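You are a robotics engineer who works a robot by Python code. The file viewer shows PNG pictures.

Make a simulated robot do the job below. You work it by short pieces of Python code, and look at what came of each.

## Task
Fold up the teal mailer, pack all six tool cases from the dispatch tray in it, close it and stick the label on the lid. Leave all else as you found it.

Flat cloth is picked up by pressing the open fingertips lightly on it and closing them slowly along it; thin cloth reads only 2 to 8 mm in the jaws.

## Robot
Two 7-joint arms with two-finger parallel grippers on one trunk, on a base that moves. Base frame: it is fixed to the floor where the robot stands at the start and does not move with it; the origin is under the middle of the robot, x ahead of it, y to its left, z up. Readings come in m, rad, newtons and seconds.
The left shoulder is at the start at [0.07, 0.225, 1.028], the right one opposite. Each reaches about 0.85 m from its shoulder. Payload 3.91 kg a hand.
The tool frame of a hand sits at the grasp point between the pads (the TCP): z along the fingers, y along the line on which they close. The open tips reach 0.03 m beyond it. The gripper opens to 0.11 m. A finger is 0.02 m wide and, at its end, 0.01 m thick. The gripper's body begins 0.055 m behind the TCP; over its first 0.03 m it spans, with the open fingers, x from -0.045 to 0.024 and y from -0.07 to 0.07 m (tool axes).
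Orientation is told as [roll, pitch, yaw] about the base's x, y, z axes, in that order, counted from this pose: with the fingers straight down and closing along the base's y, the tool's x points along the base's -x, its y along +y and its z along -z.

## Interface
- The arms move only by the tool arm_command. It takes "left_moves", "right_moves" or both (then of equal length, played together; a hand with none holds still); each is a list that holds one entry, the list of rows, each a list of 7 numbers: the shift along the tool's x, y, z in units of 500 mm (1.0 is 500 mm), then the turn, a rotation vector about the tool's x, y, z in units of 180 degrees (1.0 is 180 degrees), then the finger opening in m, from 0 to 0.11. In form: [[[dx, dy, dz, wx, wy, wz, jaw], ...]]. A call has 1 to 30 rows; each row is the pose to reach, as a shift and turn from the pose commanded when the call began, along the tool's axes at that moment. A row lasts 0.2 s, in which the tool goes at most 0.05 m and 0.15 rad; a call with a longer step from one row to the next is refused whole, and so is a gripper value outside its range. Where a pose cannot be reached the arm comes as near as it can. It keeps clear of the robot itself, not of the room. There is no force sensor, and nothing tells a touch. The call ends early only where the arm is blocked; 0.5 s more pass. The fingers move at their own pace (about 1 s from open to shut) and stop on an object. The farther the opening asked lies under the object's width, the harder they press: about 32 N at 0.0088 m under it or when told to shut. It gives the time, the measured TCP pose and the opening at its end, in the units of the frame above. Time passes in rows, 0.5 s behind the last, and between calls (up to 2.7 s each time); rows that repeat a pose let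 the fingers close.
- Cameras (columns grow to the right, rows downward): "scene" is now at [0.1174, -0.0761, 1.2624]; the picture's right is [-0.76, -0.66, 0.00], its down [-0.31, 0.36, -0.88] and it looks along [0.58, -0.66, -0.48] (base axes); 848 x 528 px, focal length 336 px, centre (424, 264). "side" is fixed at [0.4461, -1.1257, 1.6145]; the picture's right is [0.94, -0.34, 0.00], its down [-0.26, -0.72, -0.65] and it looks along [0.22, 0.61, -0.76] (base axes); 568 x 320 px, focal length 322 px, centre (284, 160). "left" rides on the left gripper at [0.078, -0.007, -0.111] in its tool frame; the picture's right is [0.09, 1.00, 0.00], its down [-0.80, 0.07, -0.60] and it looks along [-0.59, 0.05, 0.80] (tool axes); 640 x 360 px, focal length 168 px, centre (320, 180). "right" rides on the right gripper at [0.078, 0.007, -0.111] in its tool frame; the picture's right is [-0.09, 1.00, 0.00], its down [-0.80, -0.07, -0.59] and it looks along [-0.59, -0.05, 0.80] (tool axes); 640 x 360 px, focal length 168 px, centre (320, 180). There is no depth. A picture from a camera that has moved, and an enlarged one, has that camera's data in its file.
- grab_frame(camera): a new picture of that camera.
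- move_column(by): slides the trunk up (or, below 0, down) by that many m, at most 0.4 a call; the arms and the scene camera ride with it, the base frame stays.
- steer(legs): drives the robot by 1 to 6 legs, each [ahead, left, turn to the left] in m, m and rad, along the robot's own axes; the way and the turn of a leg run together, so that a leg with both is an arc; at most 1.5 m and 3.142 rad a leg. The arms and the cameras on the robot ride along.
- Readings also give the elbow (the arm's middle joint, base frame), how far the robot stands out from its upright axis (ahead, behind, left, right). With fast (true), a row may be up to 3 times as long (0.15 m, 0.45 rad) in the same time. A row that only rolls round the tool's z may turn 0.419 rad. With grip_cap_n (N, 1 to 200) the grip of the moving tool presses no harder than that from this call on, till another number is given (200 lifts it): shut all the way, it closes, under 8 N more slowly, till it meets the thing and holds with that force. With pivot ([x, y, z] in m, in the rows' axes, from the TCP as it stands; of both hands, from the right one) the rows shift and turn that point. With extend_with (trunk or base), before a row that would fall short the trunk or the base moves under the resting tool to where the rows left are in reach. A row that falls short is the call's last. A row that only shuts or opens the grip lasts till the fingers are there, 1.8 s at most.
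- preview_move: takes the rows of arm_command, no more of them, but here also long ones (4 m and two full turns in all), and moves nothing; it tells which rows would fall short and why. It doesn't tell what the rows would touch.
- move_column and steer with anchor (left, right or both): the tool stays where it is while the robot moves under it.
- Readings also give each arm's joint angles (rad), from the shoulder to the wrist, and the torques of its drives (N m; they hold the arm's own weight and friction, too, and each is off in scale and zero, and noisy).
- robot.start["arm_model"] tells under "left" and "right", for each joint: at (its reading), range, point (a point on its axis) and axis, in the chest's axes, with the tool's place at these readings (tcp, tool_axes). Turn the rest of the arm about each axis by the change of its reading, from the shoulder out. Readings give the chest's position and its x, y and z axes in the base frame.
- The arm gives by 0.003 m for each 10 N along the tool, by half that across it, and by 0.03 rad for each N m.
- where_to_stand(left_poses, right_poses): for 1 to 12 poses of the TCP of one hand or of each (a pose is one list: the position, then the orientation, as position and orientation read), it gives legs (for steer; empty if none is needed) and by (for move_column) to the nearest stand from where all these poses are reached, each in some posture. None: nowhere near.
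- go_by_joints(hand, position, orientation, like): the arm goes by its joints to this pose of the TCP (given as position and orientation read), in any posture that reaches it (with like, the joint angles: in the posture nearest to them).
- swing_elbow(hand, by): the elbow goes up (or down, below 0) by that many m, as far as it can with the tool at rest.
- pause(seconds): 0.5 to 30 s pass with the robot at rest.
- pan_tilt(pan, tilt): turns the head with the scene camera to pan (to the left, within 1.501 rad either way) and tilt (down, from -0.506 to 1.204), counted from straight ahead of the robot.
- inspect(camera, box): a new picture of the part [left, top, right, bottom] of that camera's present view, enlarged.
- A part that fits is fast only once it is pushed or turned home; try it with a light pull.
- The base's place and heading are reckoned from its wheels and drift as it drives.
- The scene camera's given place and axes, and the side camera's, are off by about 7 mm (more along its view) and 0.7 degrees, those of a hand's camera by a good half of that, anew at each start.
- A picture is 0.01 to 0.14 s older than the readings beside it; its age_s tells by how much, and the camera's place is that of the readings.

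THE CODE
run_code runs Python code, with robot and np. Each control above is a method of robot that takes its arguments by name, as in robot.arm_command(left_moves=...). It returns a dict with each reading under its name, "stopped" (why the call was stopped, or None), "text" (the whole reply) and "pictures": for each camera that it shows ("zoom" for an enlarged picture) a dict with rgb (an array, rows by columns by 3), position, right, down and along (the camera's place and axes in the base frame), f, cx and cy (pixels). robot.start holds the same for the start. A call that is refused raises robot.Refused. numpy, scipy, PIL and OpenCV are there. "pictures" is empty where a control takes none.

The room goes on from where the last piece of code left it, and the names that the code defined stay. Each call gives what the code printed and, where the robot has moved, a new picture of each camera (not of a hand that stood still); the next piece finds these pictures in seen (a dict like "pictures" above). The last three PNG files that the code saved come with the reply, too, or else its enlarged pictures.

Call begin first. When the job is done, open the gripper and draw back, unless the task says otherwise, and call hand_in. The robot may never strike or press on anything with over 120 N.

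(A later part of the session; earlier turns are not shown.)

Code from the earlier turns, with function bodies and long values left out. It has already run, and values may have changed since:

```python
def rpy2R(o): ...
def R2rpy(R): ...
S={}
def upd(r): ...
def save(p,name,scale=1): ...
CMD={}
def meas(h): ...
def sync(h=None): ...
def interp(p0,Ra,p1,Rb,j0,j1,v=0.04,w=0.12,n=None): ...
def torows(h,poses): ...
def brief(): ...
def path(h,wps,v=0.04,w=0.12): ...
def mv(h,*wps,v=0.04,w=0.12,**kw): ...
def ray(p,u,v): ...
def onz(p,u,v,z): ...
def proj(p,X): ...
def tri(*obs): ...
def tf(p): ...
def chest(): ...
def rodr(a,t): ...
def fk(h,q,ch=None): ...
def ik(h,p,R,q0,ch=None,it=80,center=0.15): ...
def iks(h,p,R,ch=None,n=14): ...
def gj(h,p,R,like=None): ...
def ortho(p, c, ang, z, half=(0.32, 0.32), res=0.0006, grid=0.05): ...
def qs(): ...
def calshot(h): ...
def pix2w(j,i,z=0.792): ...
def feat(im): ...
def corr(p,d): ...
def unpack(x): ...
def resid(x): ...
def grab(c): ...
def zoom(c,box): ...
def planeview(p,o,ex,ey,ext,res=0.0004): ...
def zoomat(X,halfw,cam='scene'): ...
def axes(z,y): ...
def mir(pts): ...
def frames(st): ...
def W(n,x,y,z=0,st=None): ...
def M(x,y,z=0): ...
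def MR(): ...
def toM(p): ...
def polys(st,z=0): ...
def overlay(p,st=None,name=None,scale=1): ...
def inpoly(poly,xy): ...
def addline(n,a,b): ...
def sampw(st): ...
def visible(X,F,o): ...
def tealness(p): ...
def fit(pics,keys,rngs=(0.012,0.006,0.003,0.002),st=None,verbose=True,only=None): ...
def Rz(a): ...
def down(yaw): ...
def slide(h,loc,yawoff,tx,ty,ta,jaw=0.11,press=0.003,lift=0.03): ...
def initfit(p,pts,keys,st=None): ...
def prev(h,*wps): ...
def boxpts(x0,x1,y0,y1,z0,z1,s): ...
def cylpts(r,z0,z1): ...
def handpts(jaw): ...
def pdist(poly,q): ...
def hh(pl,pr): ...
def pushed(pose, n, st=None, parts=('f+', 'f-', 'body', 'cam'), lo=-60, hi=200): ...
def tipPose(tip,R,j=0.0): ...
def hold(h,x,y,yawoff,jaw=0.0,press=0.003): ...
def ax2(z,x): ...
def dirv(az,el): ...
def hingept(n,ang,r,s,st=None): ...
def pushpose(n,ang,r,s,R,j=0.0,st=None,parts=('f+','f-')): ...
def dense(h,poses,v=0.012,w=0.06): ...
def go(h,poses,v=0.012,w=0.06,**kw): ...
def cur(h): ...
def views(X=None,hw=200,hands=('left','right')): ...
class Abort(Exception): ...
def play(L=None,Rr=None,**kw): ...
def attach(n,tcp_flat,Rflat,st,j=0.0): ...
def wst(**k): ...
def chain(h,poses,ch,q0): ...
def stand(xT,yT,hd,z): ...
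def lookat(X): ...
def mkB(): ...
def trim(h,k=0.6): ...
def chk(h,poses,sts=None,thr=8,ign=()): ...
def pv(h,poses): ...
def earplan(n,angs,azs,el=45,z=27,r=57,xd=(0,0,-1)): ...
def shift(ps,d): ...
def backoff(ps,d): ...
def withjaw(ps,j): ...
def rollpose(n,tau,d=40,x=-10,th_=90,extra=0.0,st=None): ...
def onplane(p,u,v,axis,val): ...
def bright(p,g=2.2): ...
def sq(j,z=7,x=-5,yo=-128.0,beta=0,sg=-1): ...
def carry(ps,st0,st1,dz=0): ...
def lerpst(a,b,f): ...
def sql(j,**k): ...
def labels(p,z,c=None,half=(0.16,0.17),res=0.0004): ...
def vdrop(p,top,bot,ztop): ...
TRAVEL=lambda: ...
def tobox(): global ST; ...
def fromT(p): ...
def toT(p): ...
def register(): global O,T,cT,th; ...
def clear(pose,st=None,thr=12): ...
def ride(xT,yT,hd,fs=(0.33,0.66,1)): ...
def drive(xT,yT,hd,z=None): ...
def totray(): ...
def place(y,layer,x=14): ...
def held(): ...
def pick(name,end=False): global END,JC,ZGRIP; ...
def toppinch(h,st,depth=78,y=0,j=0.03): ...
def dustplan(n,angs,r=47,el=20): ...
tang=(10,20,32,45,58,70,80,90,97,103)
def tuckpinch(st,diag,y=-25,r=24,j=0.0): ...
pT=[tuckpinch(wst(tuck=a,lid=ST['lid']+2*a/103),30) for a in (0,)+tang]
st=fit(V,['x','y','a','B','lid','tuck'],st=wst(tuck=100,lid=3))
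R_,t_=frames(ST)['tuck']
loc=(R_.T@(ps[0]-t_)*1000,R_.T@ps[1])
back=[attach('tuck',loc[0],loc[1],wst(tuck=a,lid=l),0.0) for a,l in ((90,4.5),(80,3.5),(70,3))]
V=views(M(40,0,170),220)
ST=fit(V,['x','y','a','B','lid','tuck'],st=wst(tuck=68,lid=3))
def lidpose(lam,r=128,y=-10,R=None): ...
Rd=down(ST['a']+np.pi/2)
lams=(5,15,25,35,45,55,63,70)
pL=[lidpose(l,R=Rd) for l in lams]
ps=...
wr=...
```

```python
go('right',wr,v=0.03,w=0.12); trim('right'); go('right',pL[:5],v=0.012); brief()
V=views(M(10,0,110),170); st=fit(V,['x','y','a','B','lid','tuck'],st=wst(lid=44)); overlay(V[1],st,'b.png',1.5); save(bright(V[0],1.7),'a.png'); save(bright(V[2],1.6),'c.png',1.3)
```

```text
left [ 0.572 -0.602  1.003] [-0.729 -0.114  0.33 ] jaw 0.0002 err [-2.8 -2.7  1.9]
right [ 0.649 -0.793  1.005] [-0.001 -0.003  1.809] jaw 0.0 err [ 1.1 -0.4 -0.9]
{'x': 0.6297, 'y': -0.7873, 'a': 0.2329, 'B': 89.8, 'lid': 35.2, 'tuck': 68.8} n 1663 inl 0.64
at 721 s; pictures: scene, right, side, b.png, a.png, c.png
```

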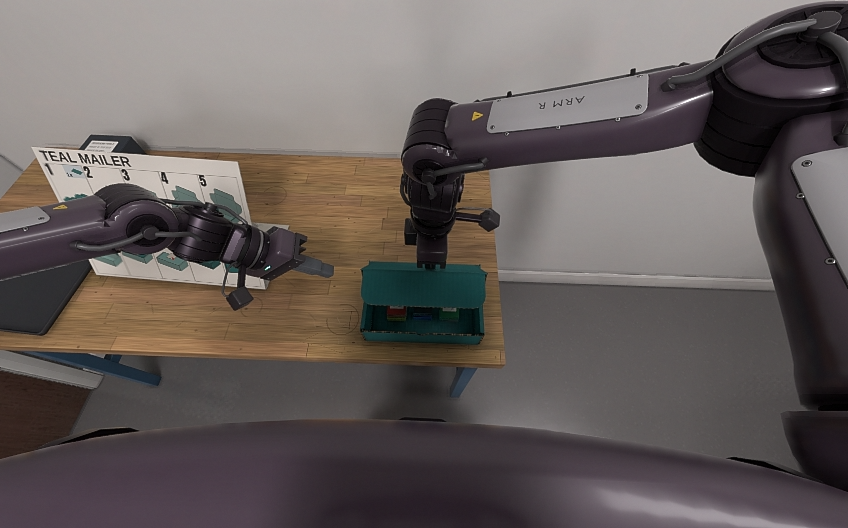

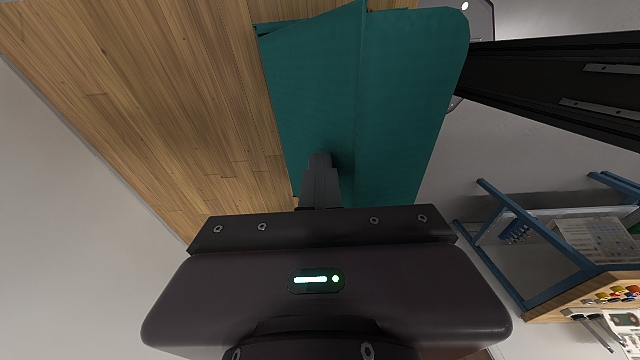

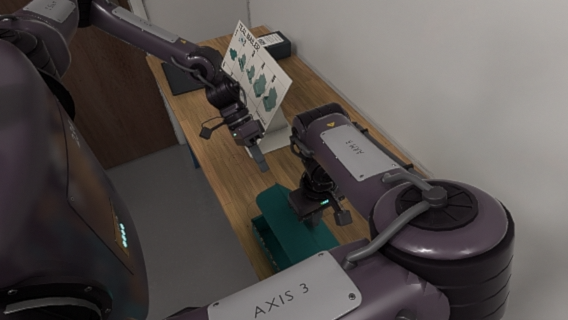

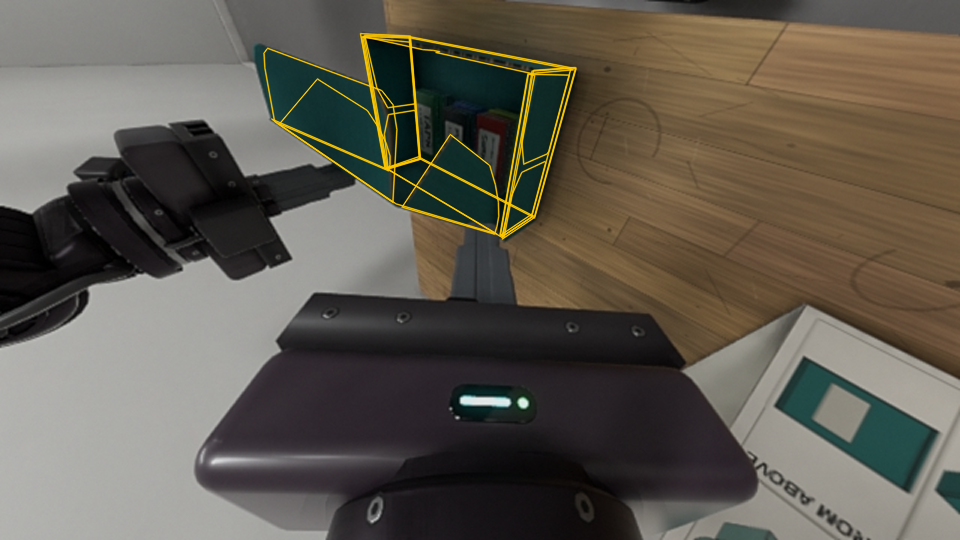

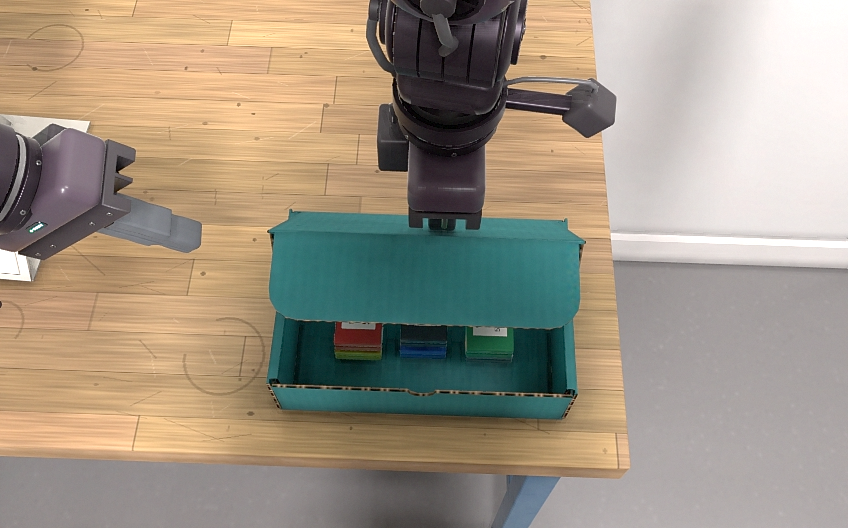

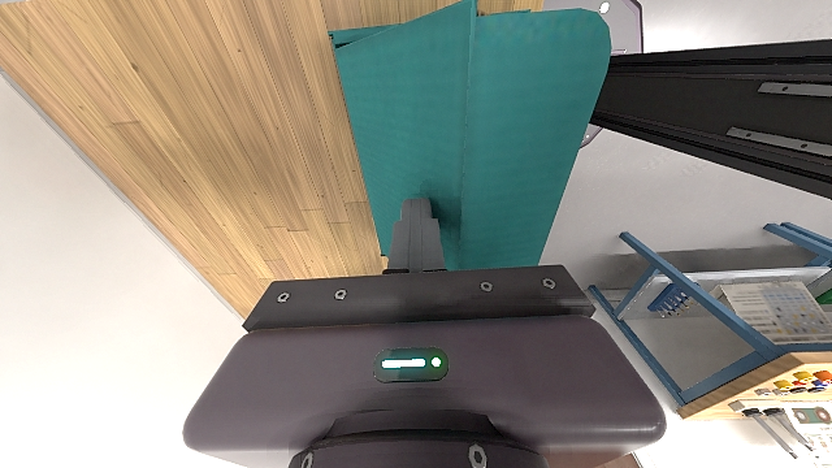

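```python
ST=dict(st); ST['tuck']=66.
pL=[lidpose(l,R=Rd) for l in (42,50,56,62)]
go('right',pL,v=0.01); brief()
V=views(M(0,0,90),170); st=fit(V,['x','y','a','B','lid','tuck'],st=wst(lid=61)); overlay(V[1],st,'b.png',1.5); save(bright(V[0],1.7),'a.png')
save(bright(zoom('left',[230,20,410,160]),2.2),'c.png')
```

```text
left [ 0.572 -0.602  1.003] [-0.729 -0.114  0.33 ] jaw 0.0002 err [-3.1 -2.6  1.8]
right [ 0.605 -0.805  0.968] [-0.001 -0.003  1.808] jaw 0.0 err [ 0.3 -1.8  0.3]
{'x': 0.6224, 'y': -0.7883, 'a': 0.218, 'B': 89.7, 'lid': 60.3, 'tuck': 58.0} n 1370 inl 0.7
at 723 s; pictures: scene, right, side, b.png, a.png, c.png
```

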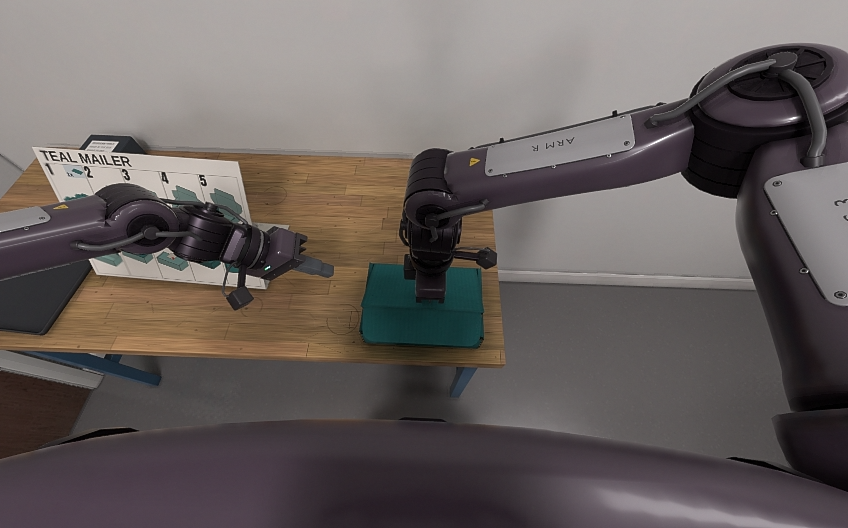

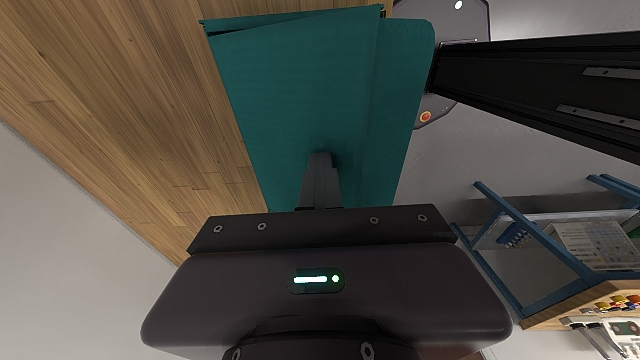

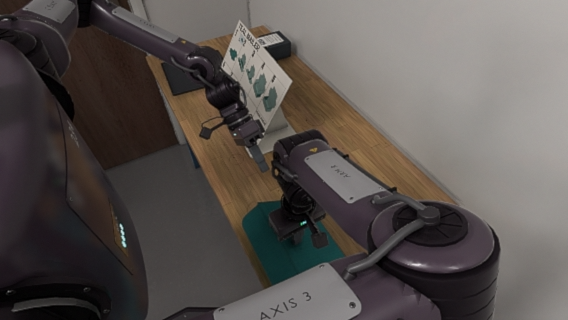

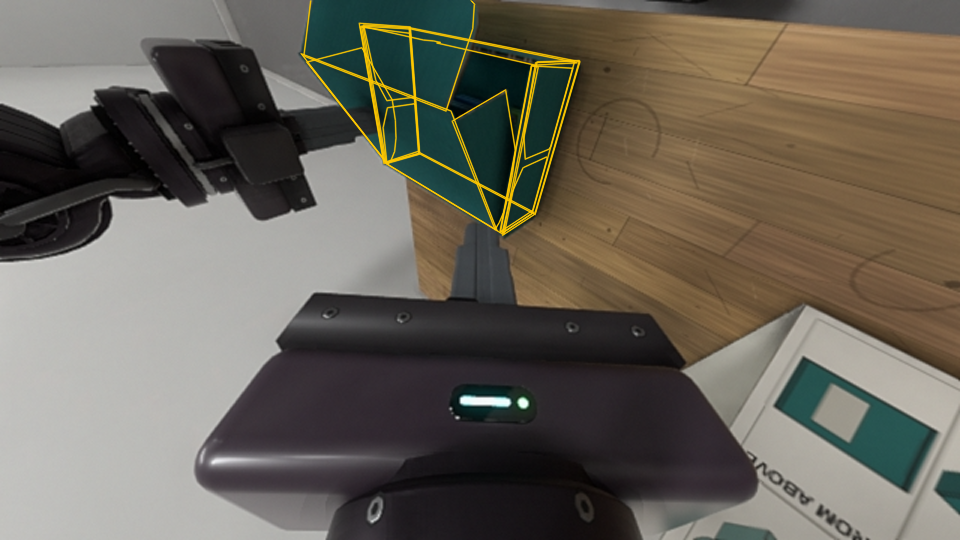

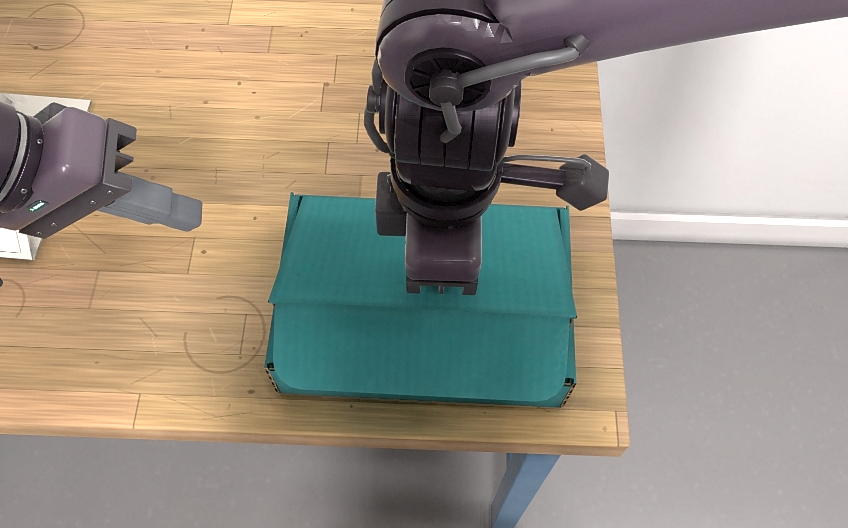

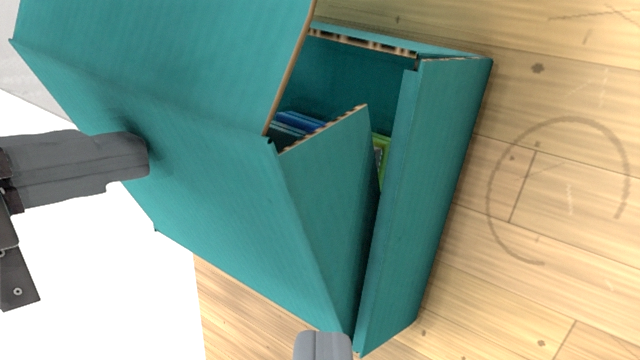

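```python
go('right',[shift(cur('right'),[25,0,35]),shift(cur('right'),[40,0,95])],v=0.015); robot.pause(seconds=0.5)
V=views(M(0,0,100),170); ST=fit(V,['x','y','a','B','lid','tuck'],st=dict(st,lid=41,tuck=65,B=87),rngs=(0.02,0.012,0.006,0.003,0.002)); overlay(V[1],ST,'b.png',1.5); overlay(V[0],ST,'a.png')
def vpose(lam,tau,y=55,dA=42,dB=38,st=None,extra=0.0):
    s=dict(st or ST); s['lid']=lam+90-s['B']; s['tuck']=tau
    A=W('lid',311-dA,y,-2.5,s); B=W('tuck',311+dB,y,-2.5,s); yy=(B-A)/np.linalg.norm(B-A); xx=-MR()[:,1]; z=np.cross(xx,yy)
    if z[2]>0: z=-z
    return tipPose((A+B+yy*extra)/2,ax2(z,xx),float(np.linalg.norm(B-A)+extra)),s
lam0=ST['lid']+ST['B']-90
seq=[(lam0,65),(lam0+4,72),(lam0+8,80),(51,88),(54,95),(57,100),(60,104),(64,104),(68,104),(72,104)]
pV=[vpose(*a) for a in seq]
RB=MR()@ax2(dirv(-102,45),[-1,0,0]); 
def backpose(gap,y=55,z=52):
    ps=tipPose(M(100,y,z),RB); X=np.vstack([handpts(0)[k] for k in('f+','f-')])@RB.T+ps[0]; R_,t_=frames(ST)['B']; q=(X-t_)@R_*1000; q=q[q[:,0]<152]
    return (ps[0]+R_[:,2]*(-2.5-gap-q[:,2].max())/1000,RB,0.0)
bp=backpose(0.0); print(toM(bp[0]+0.03*RB[:,2]),clear(bp))
for a,(ps,s) in zip(seq,pV): print(np.round(a),toM(ps[0]+0.03*ps[1][:,2]),round(ps[2]*1000),clear(ps,s,10),hh(bp,ps),toM(W('tuck',375,0,-2.5,s)))
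wl=[shift(bp,[20,70,90]),shift(bp,[15,10,15])]; chk('left',dense('left',wl,0.02,0.1)); pv('left',wl+[bp]); pv('right',[backoff(pV[0][0],50)]+[p for p,s in pV])
```

```text
{'x': 0.6226, 'y': -0.7886, 'a': 0.2175, 'B': 89.7, 'lid': 34.7, 'tuck': 68.9} n 1735 inl 0.63
[92.8 55.  52. ] {'f+:B': 0.0, 'f+:lid': 3.4, 'f-:B': 0.0, 'f-:lid': 2.4}
[34. 65.] [-14.4  55.  181.3] 69 {'f+:tuck': 0.0, 'f-:lid': 0.0} 52 [-71.4   0.  191.5]
[38. 72.] [-21.4  55.  172.1] 66 {'f+:tuck': 0.0, 'f-:lid': 0.0} 59 [-77.3   0.  173. ]
[42. 80.] [-27.1  55.  162.3] 63 {'f+:tuck': 0.3, 'f-:lid': 0.3} 66 [-80.   -0.  153.7]
[51 88] [-37.8  55.  143.1] 59 {'f+:tuck': 0.2, 'f-:lid': 0.2} 78 [-84.5   0.  122.3]
[54 95] [-39.6  55.  135.4] 56 {'f+:tuck': 0.0, 'f-:lid': 0.0} 79 [-80.7   0.  109. ]
[ 57 100] [-41.4  55.  128.2] 54 {'f+:tuck': 0.2, 'f-:lid': 0.2} 81 [-77.5   0.   97.9]
[ 60 104] [-43.   55.  121.2] 51 {'f+:tuck': 0.2, 'f-:lid': 0.2} 83 [-74.5   0.   88.1]
[ 64 104] [-46.3  55.  112.4] 51 {'f+:tuck': 0.2, 'f-:lid': 0.2} 84 [-75.4  -0.   77.1]
[ 68 104] [-48.9  55.  103.4] 51 {'f+:tuck': 0.2, 'f-:lid': 0.2} 87 [-75.5   0.   66.2]
[ 72 104] [-50.9  55.   94.2] 51 {'f+:F': 6.4, 'f+:tuck': 0.2, 'f-:lid': 0.2} 90 [-74.9  -0.   55.2]
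chk left {}
PREV every row is in reach
PREV every row is in reach
at 726 s; pictures: scene, right, side, b.png, a.png
```

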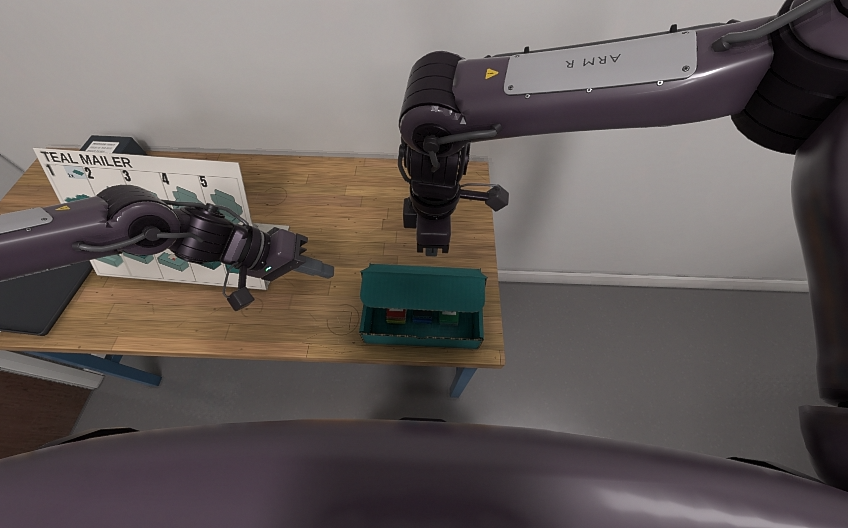

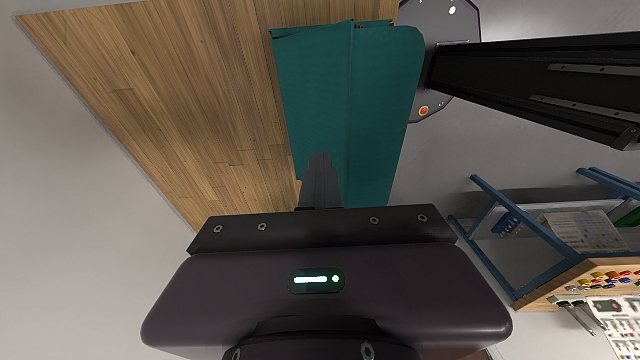

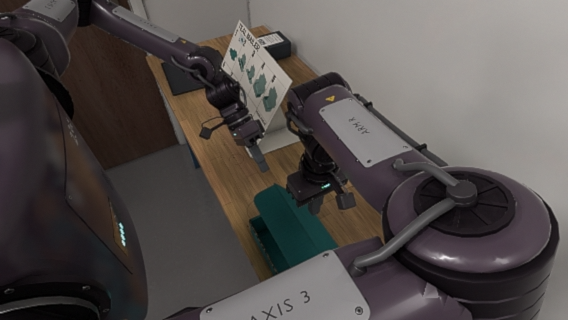

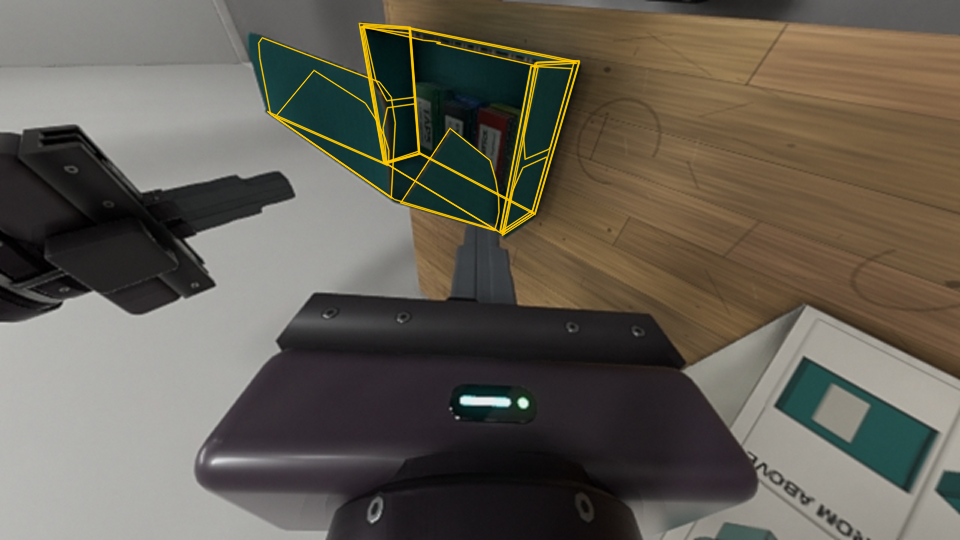

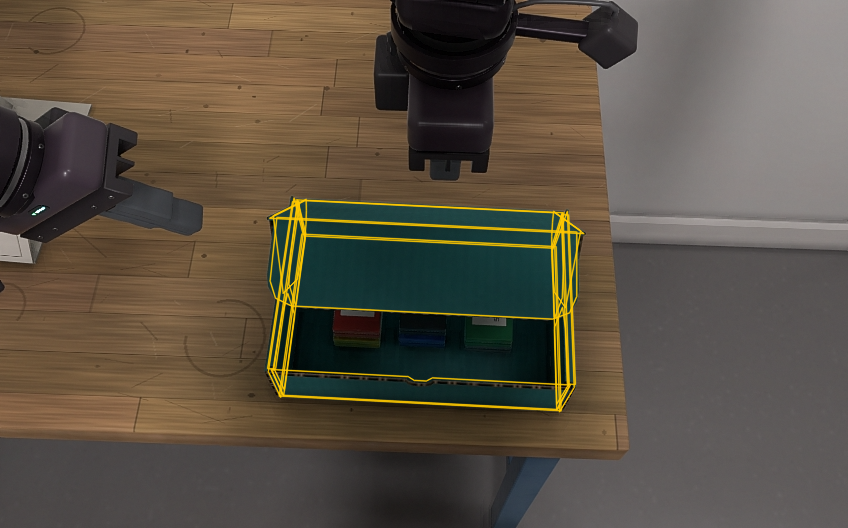

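```python
pre=withjaw(backoff(pV[0][0],45),pV[0][0][2]+0.004)
go('right',[(pre[0]+[0,0,0.03],pre[1],pre[2])],v=0.025,w=0.1)
go('left',wl,v=0.025,w=0.1); trim('left'); go('left',[backpose(0.5)],v=0.006)
assert pv('right',[pre]+[p for p,s in pV])
go('right',[pre],v=0.02); trim('right',0.8); go('right',[pV[0][0]],v=0.01)
for ps,s in pV[1:7]:
    go('right',[ps],v=0.008,w=0.05); print(S['right_grip_width'],round(ps[2],4),np.round((meas('right')[0]-CMD['right'][0])@MR()*1000,1))
V=views(M(-20,0,80),150); st=fit(V,['x','y','a','B','F','lid','tuck'],st=pV[6][1]); overlay(V[0],st,'a.png'); save(bright(V[2],1.6),'b.png',1.5); print(toM(W('tuck',375,0,-2.5,st)))
```

```text
PREV every row is in reach
0.0665 0.0663 [-0.2 -1.9  1.1]
0.0637 0.063 [-1.5 -1.2  1.6]
0.0603 0.0594 [-2.6 -1.2  2.6]
0.0569 0.056 [-2.7 -1.9  1.9]
0.0542 0.0535 [-3.5 -1.7  1.5]
0.0527 0.0514 [-3.5 -2.8  0.6]
{'x': 0.6234, 'y': -0.7882, 'a': 0.214, 'B': 89.3, 'F': 87.2, 'lid': 63.1, 'tuck': 92.5} n 1023 inl 0.76
[-85.8   0.5  85.9]
at 741 s; pictures: scene, right, left, side, a.png, b.png
```

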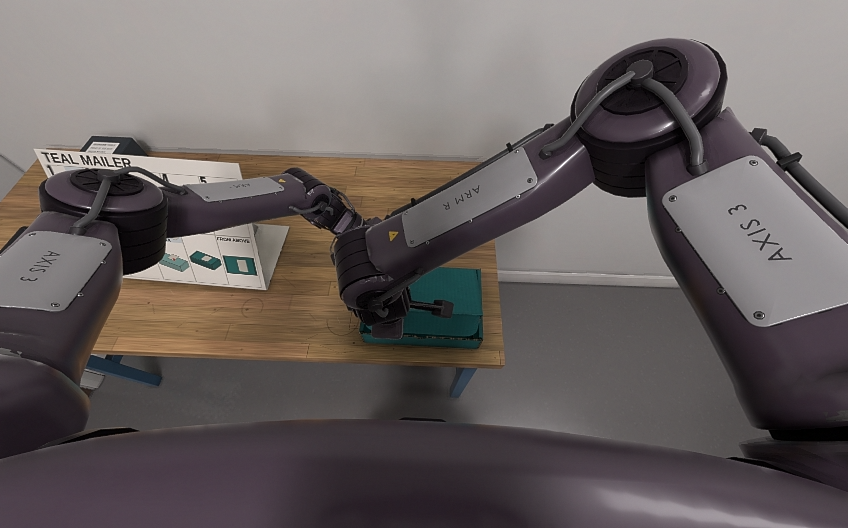

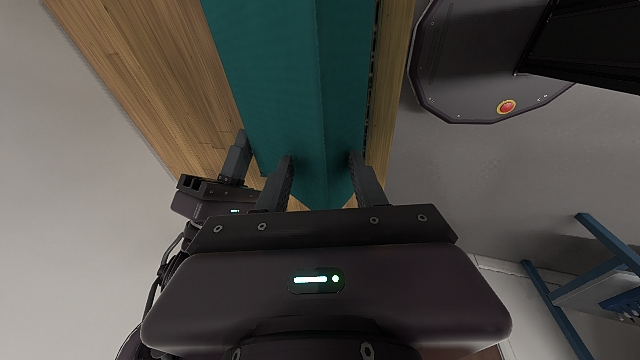

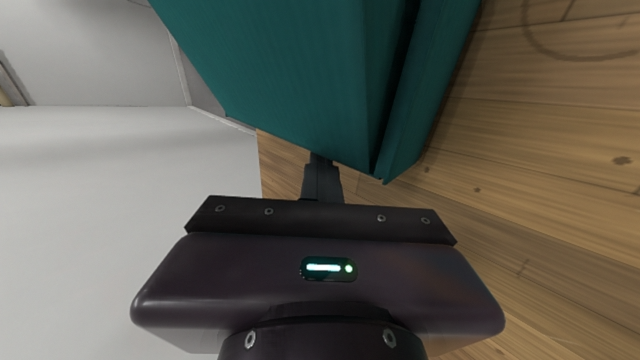

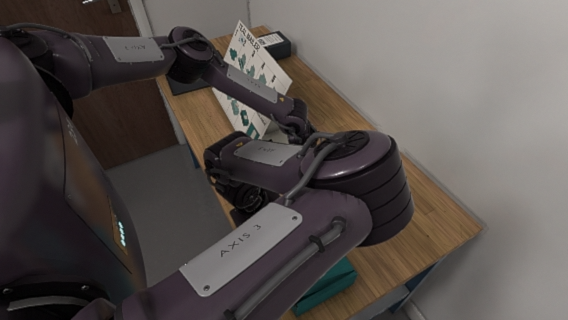

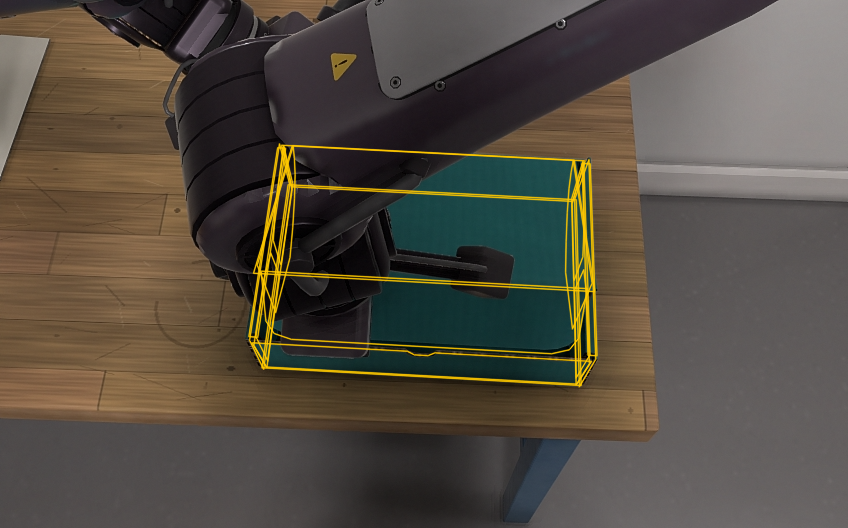

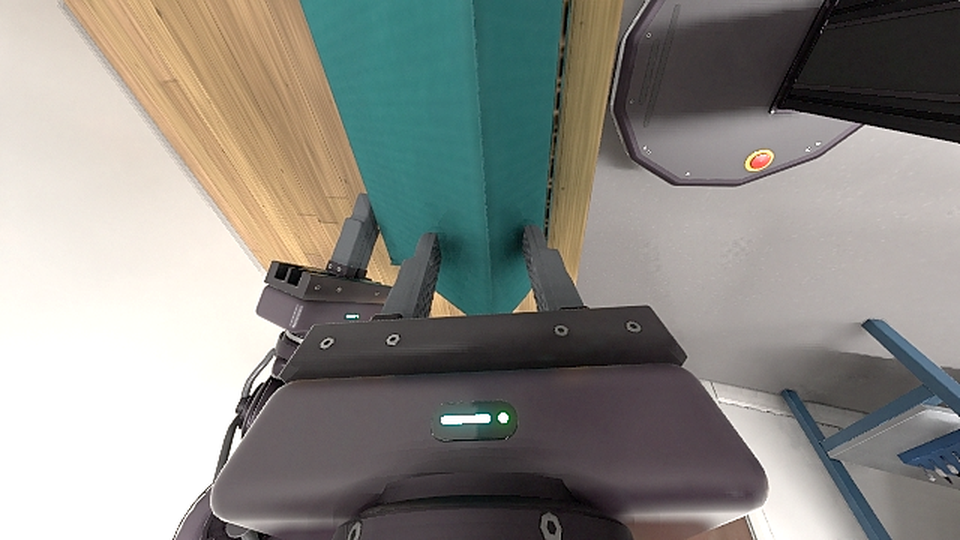

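```python
go('right',[shift(cur('right'),[6,0,0])],v=0.004); print(S['right_grip_width'],np.round((meas('right')[0]-CMD['right'][0])@MR()*1000,1))
V=[zoomat(M(-60,-30,80),90),zoom('right',[270,0,450,170]),grab('left'),grab('right')]
st=fit(V,['x','y','a','B','F','lid','tuck'],st=dict(st,lid=61,tuck=100)); print(toM(W('tuck',375,0,-2.5,st)),toM(W('F',-152,50,0,st)))
overlay(bright(V[0],1.8),st,'a.png'); save(bright(V[1],1.8),'b.png',1.3); overlay(bright(V[1],1.8),st,'c.png',1.3)
```

```text
0.0517 [-2.5 -1.4  1.1]
{'x': 0.6235, 'y': -0.7883, 'a': 0.2116, 'B': 90.2, 'F': 87.2, 'lid': 62.8, 'tuck': 93.8} n 1213 inl 0.81
[-85.7   0.7  83.5] [-82.4  50.7  69.5]
at 742 s; pictures: scene, right, side, a.png, b.png, c.png
```

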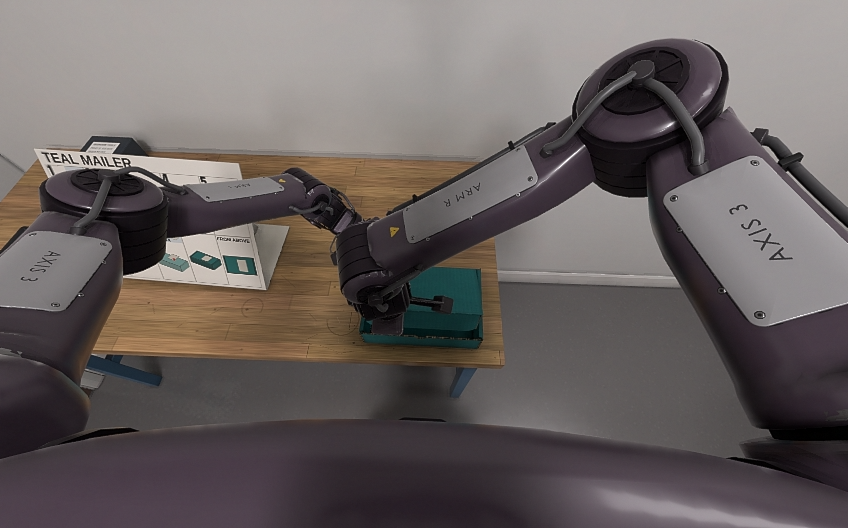

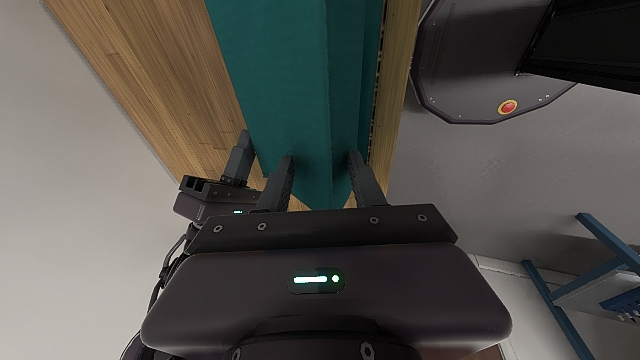

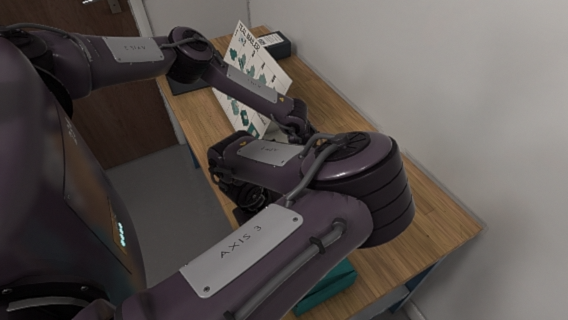

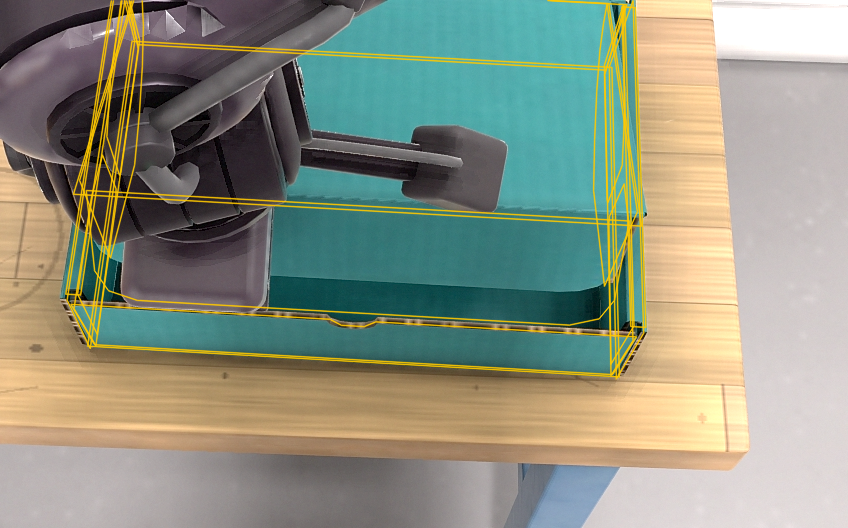

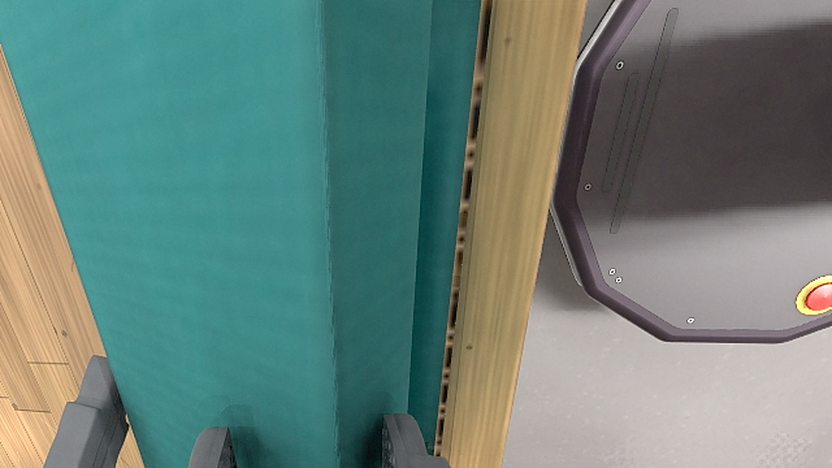

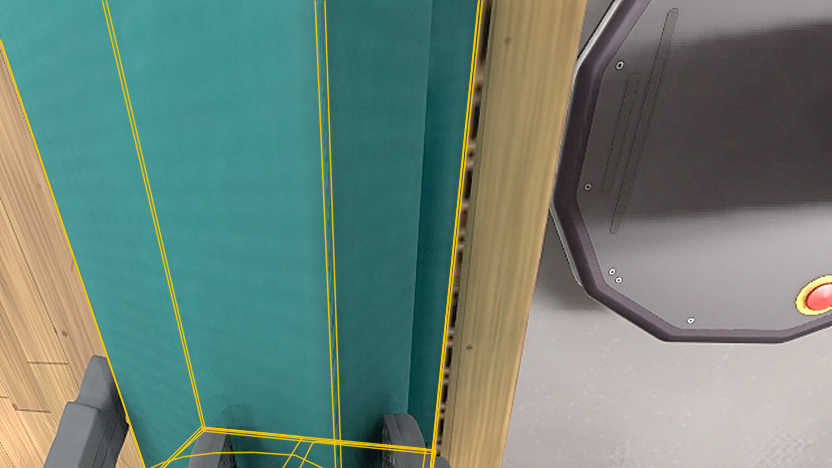

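```python
def tri_line(obs):
    A=[];b=[];R_,t_=frames(ST)['base']
    for p,u,v in obs:
        o,d=ray(p,u,v); o=R_.T@(o-t_)*1000; d=R_.T@d; n=np.array([d[2],-d[0]]); n/=np.linalg.norm(n); A.append(n); b.append(n@[o[0],o[2]])
    return np.round(np.linalg.lstsq(np.array(A),np.array(b),rcond=None)[0],1)
print('tuck edge',tri_line([(V[0],450,284),(V[1],426/1.3,100/1.3)]),'wall top inner',tri_line([(V[0],450,320),(V[1],472/1.3,100/1.3)]))
for (ps,s),d in zip(pV[7:],(5,4,4)):
    go('right',[shift(ps,[d,0,0])],v=0.005,w=0.05); print(S['right_grip_width'],np.round((meas('right')[0]-CMD['right'][0])@MR()*1000,1))
save(bright(zoomat(M(-60,-30,80),90),1.8),'a.png'); save(bright(zoom('right',[270,0,450,170]),1.8),'b.png')
```

```text
tuck edge [-73.9  98.1] wall top inner [-84.5  83. ]
0.0513 [-3.1 -3.   1.7]
0.0514 [-2.3 -2.7  0.9]
0.0513 [-2.8 -1.6  1.4]
at 745 s; pictures: scene, right, side, a.png, b.png
```

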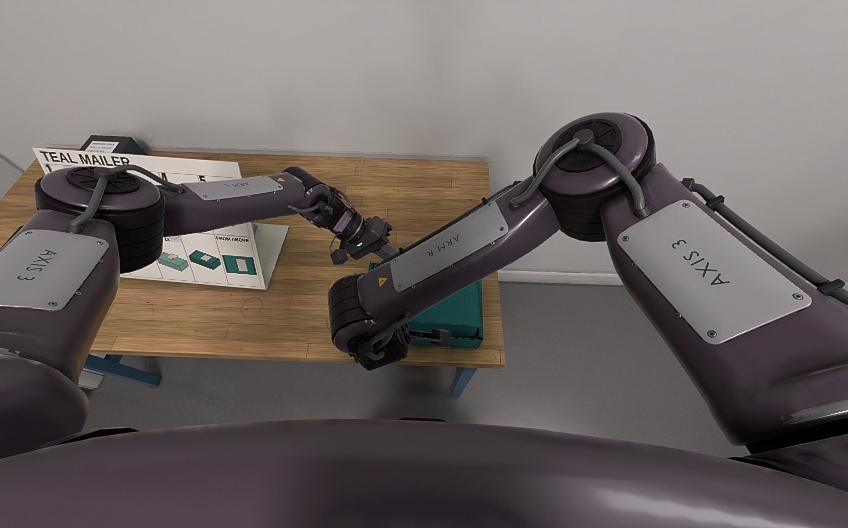

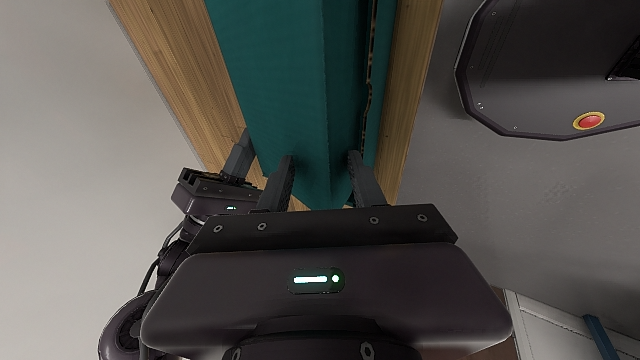

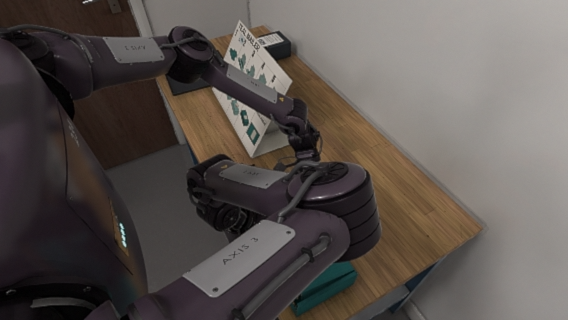

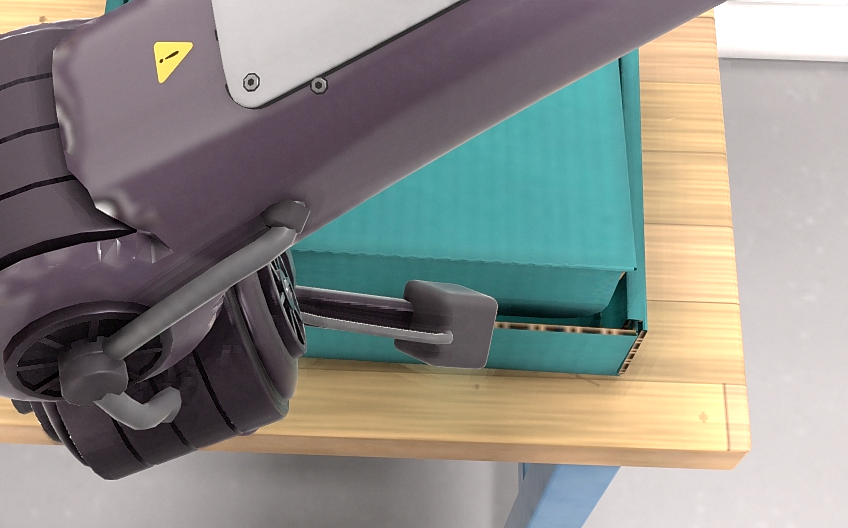

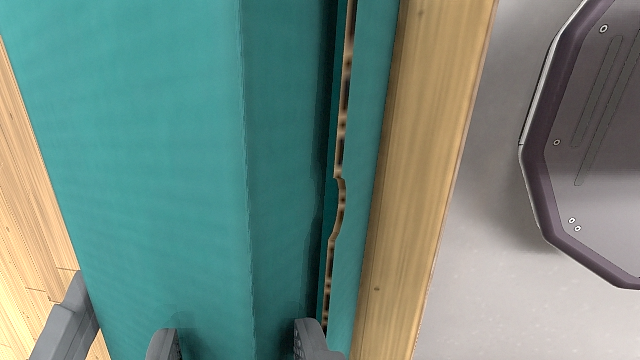

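```python
ps=cur('right'); Rr=ps[1]; sgn=np.sign(Rr[:,1]@MR()[:,0]); A=ps[0]+0.03*Rr[:,2]+sgn*Rr[:,1]*ps[2]/2; print(toM(A),np.degrees(np.arccos(-Rr[2,2])))
def apose(A,tilt,j):
    R=MR()@ax2([np.sin(np.radians(tilt)),0,-np.cos(np.radians(tilt))],[0,-1,0]); s=np.sign(R[:,1]@MR()[:,0]); return tipPose(A-s*R[:,1]*j/2,R,j)
for tilt,j in ((16,0.056),(8,0.064),(0,0.076)):
    go('right',[apose(A,tilt,j)],v=0.006,w=0.06)
print(S['right_grip_width']); save(bright(zoom('right',[270,0,450,170]),1.8),'a.png')
a=toM(A)
for z,dx in ((95,-2),(88,-3),(81,-4),(76,-4)):
    go('right',[apose(M(a[0]+dx,a[1],z),0,0.076)],v=0.004); print(z,np.round((meas('right')[0]-CMD['right'][0])@MR()*1000,1),np.array(S['right_joint torques']))
save(bright(zoomat(M(-40,-30,70),100),1.8),'b.png'); save(bright(zoom('left',[200,0,480,200]),1.8),'c.png')
```

```text
[-24.8  55.  107.2] 30.48409588339525
0.0759
95 [-0.6 -2.5  2.2] [12.58 -0.34  5.75  0.74 -0.37  0.14  0.08]
88 [-0.2 -2.2  0.9] [12.97 -1.02  6.47 -0.08  0.02 -0.15  0.02]
81 [-0.3 -2.  -0.1] [13.17 -1.62  6.66  0.93 -0.1   0.14  0.1 ]
76 [-0.1 -1.6  1.7] [13.12 -1.63  6.73  0.03  0.03 -0.09  0.03]
at 752 s; pictures: scene, right, side, a.png, b.png, c.png
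```

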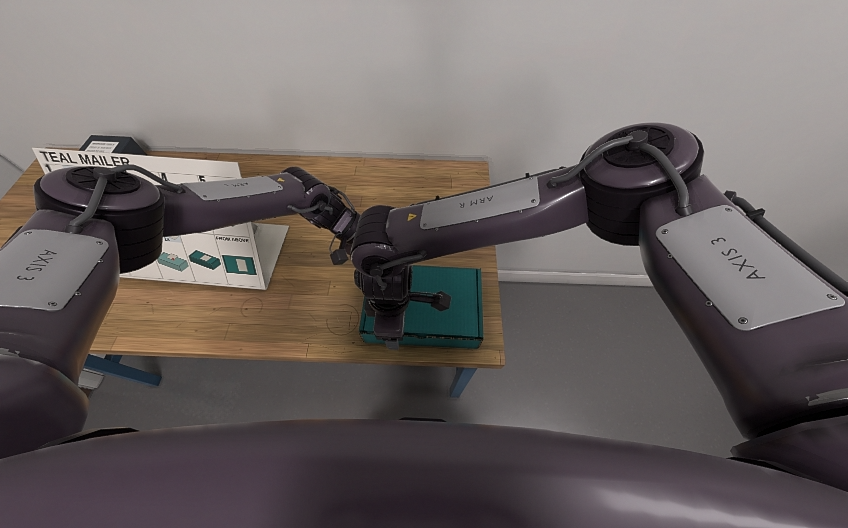

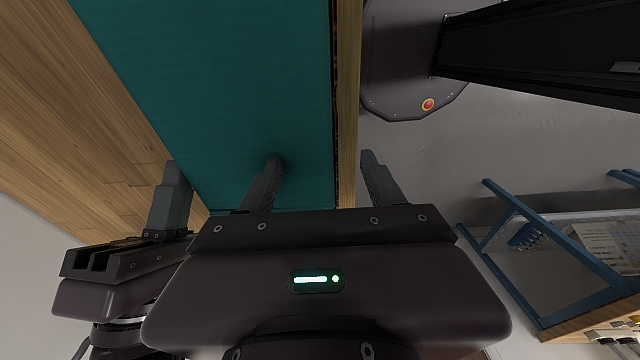

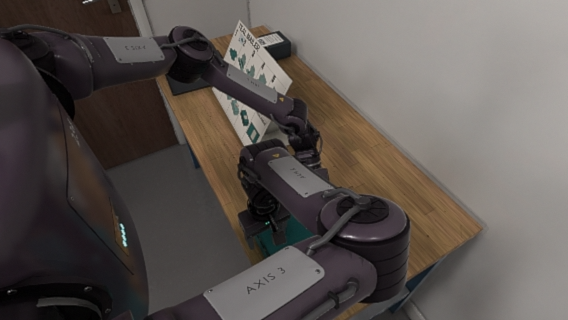

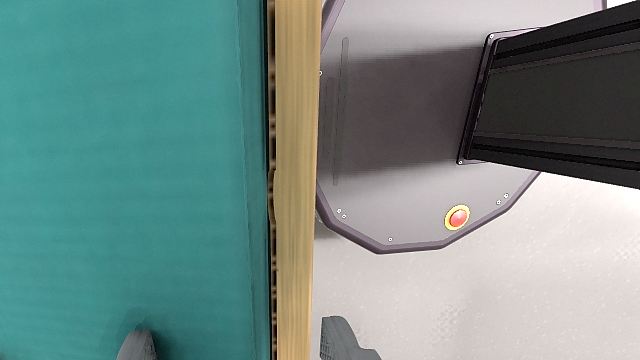

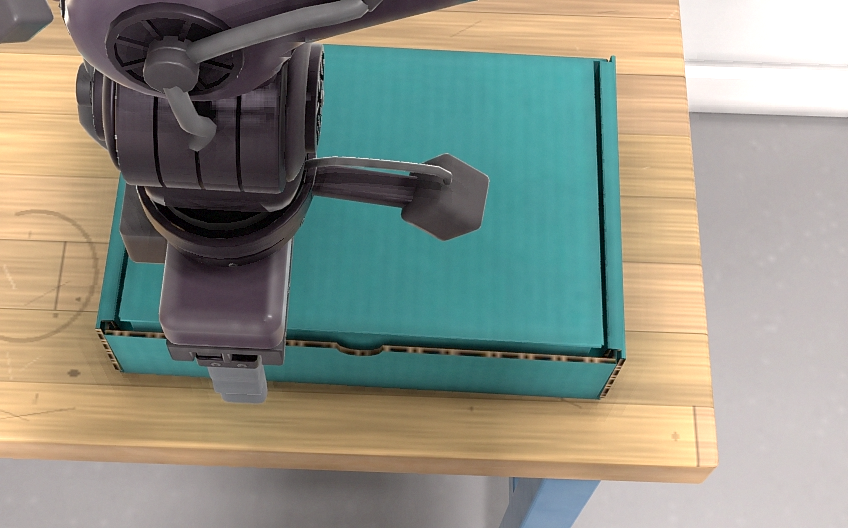

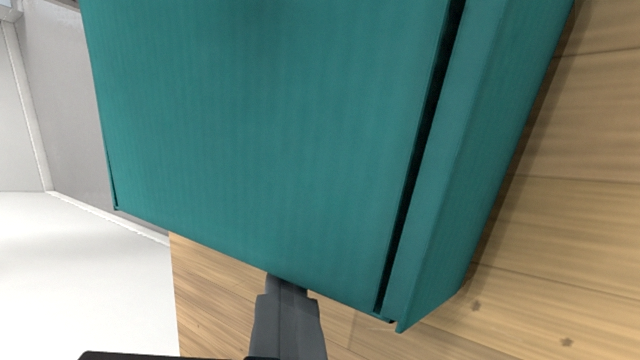

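```python
t0=np.array(S['right_joint torques'])
for z in (74,72,70,68,66):
    go('right',[apose(M(a[0]-4,a[1],z),0,0.076)],v=0.004); e=(meas('right')[0]-CMD['right'][0])@MR()*1000; dt=np.array(S['right_joint torques'])-t0
    print(z,np.round(e,1),round(toM(meas('right')[0])[2]-30,1),dt)
    if dt[0]<-2.0 or e[2]>3.8: break
save(bright(zoom('left',[200,0,480,200]),1.8),'a.png')
go('right',[shift(cur('right'),[0,0,20])],v=0.005); go('right',[shift(cur('right'),[-30,-60,70]),(M(-60,-250,190),Rd,0.03)],v=0.03)
robot.pause(seconds=2)
V=views(M(0,0,60),130); save(bright(V[0],1.7),'b.png'); save(bright(zoom('left',[200,0,480,200]),1.8),'c.png')
st=fit(V,['x','y','a','B','F','lid'],st=wst(lid=90,B=88,F=87,tuck=88),only=['base','F','B','lid','L','R','Ls','Rs'])
```

```text
74 [-1.  -1.3 -0.8] 73.2 [ 0.65  0.91  0.12  0.14 -0.37  0.02  0.03]
72 [ 0.1 -2.3  2.2] 74.2 [-0.12  0.47 -0.34  0.02  0.1   0.01 -0.03]
70 [-0.9 -1.5  0.8] 70.8 [-0.42  0.05 -0.51  1.07 -0.06  0.23  0.04]
68 [ 0.1 -2.7  1.8] 69.8 [-0.15 -0.62  0.6   0.17  0.21  0.2  -0.02]
66 [ 0.1 -1.7  2.6] 68.6 [-1.02 -0.11 -0.89 -0.16  0.44  0.05 -0.05]
{'x': 0.6221, 'y': -0.7866, 'a': 0.2137, 'B': 89.6, 'F': 90.1, 'lid': 93.8} n 1047 inl 0.73
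at 762 s; pictures: scene, right, side, a.png, b.png, c.png
```

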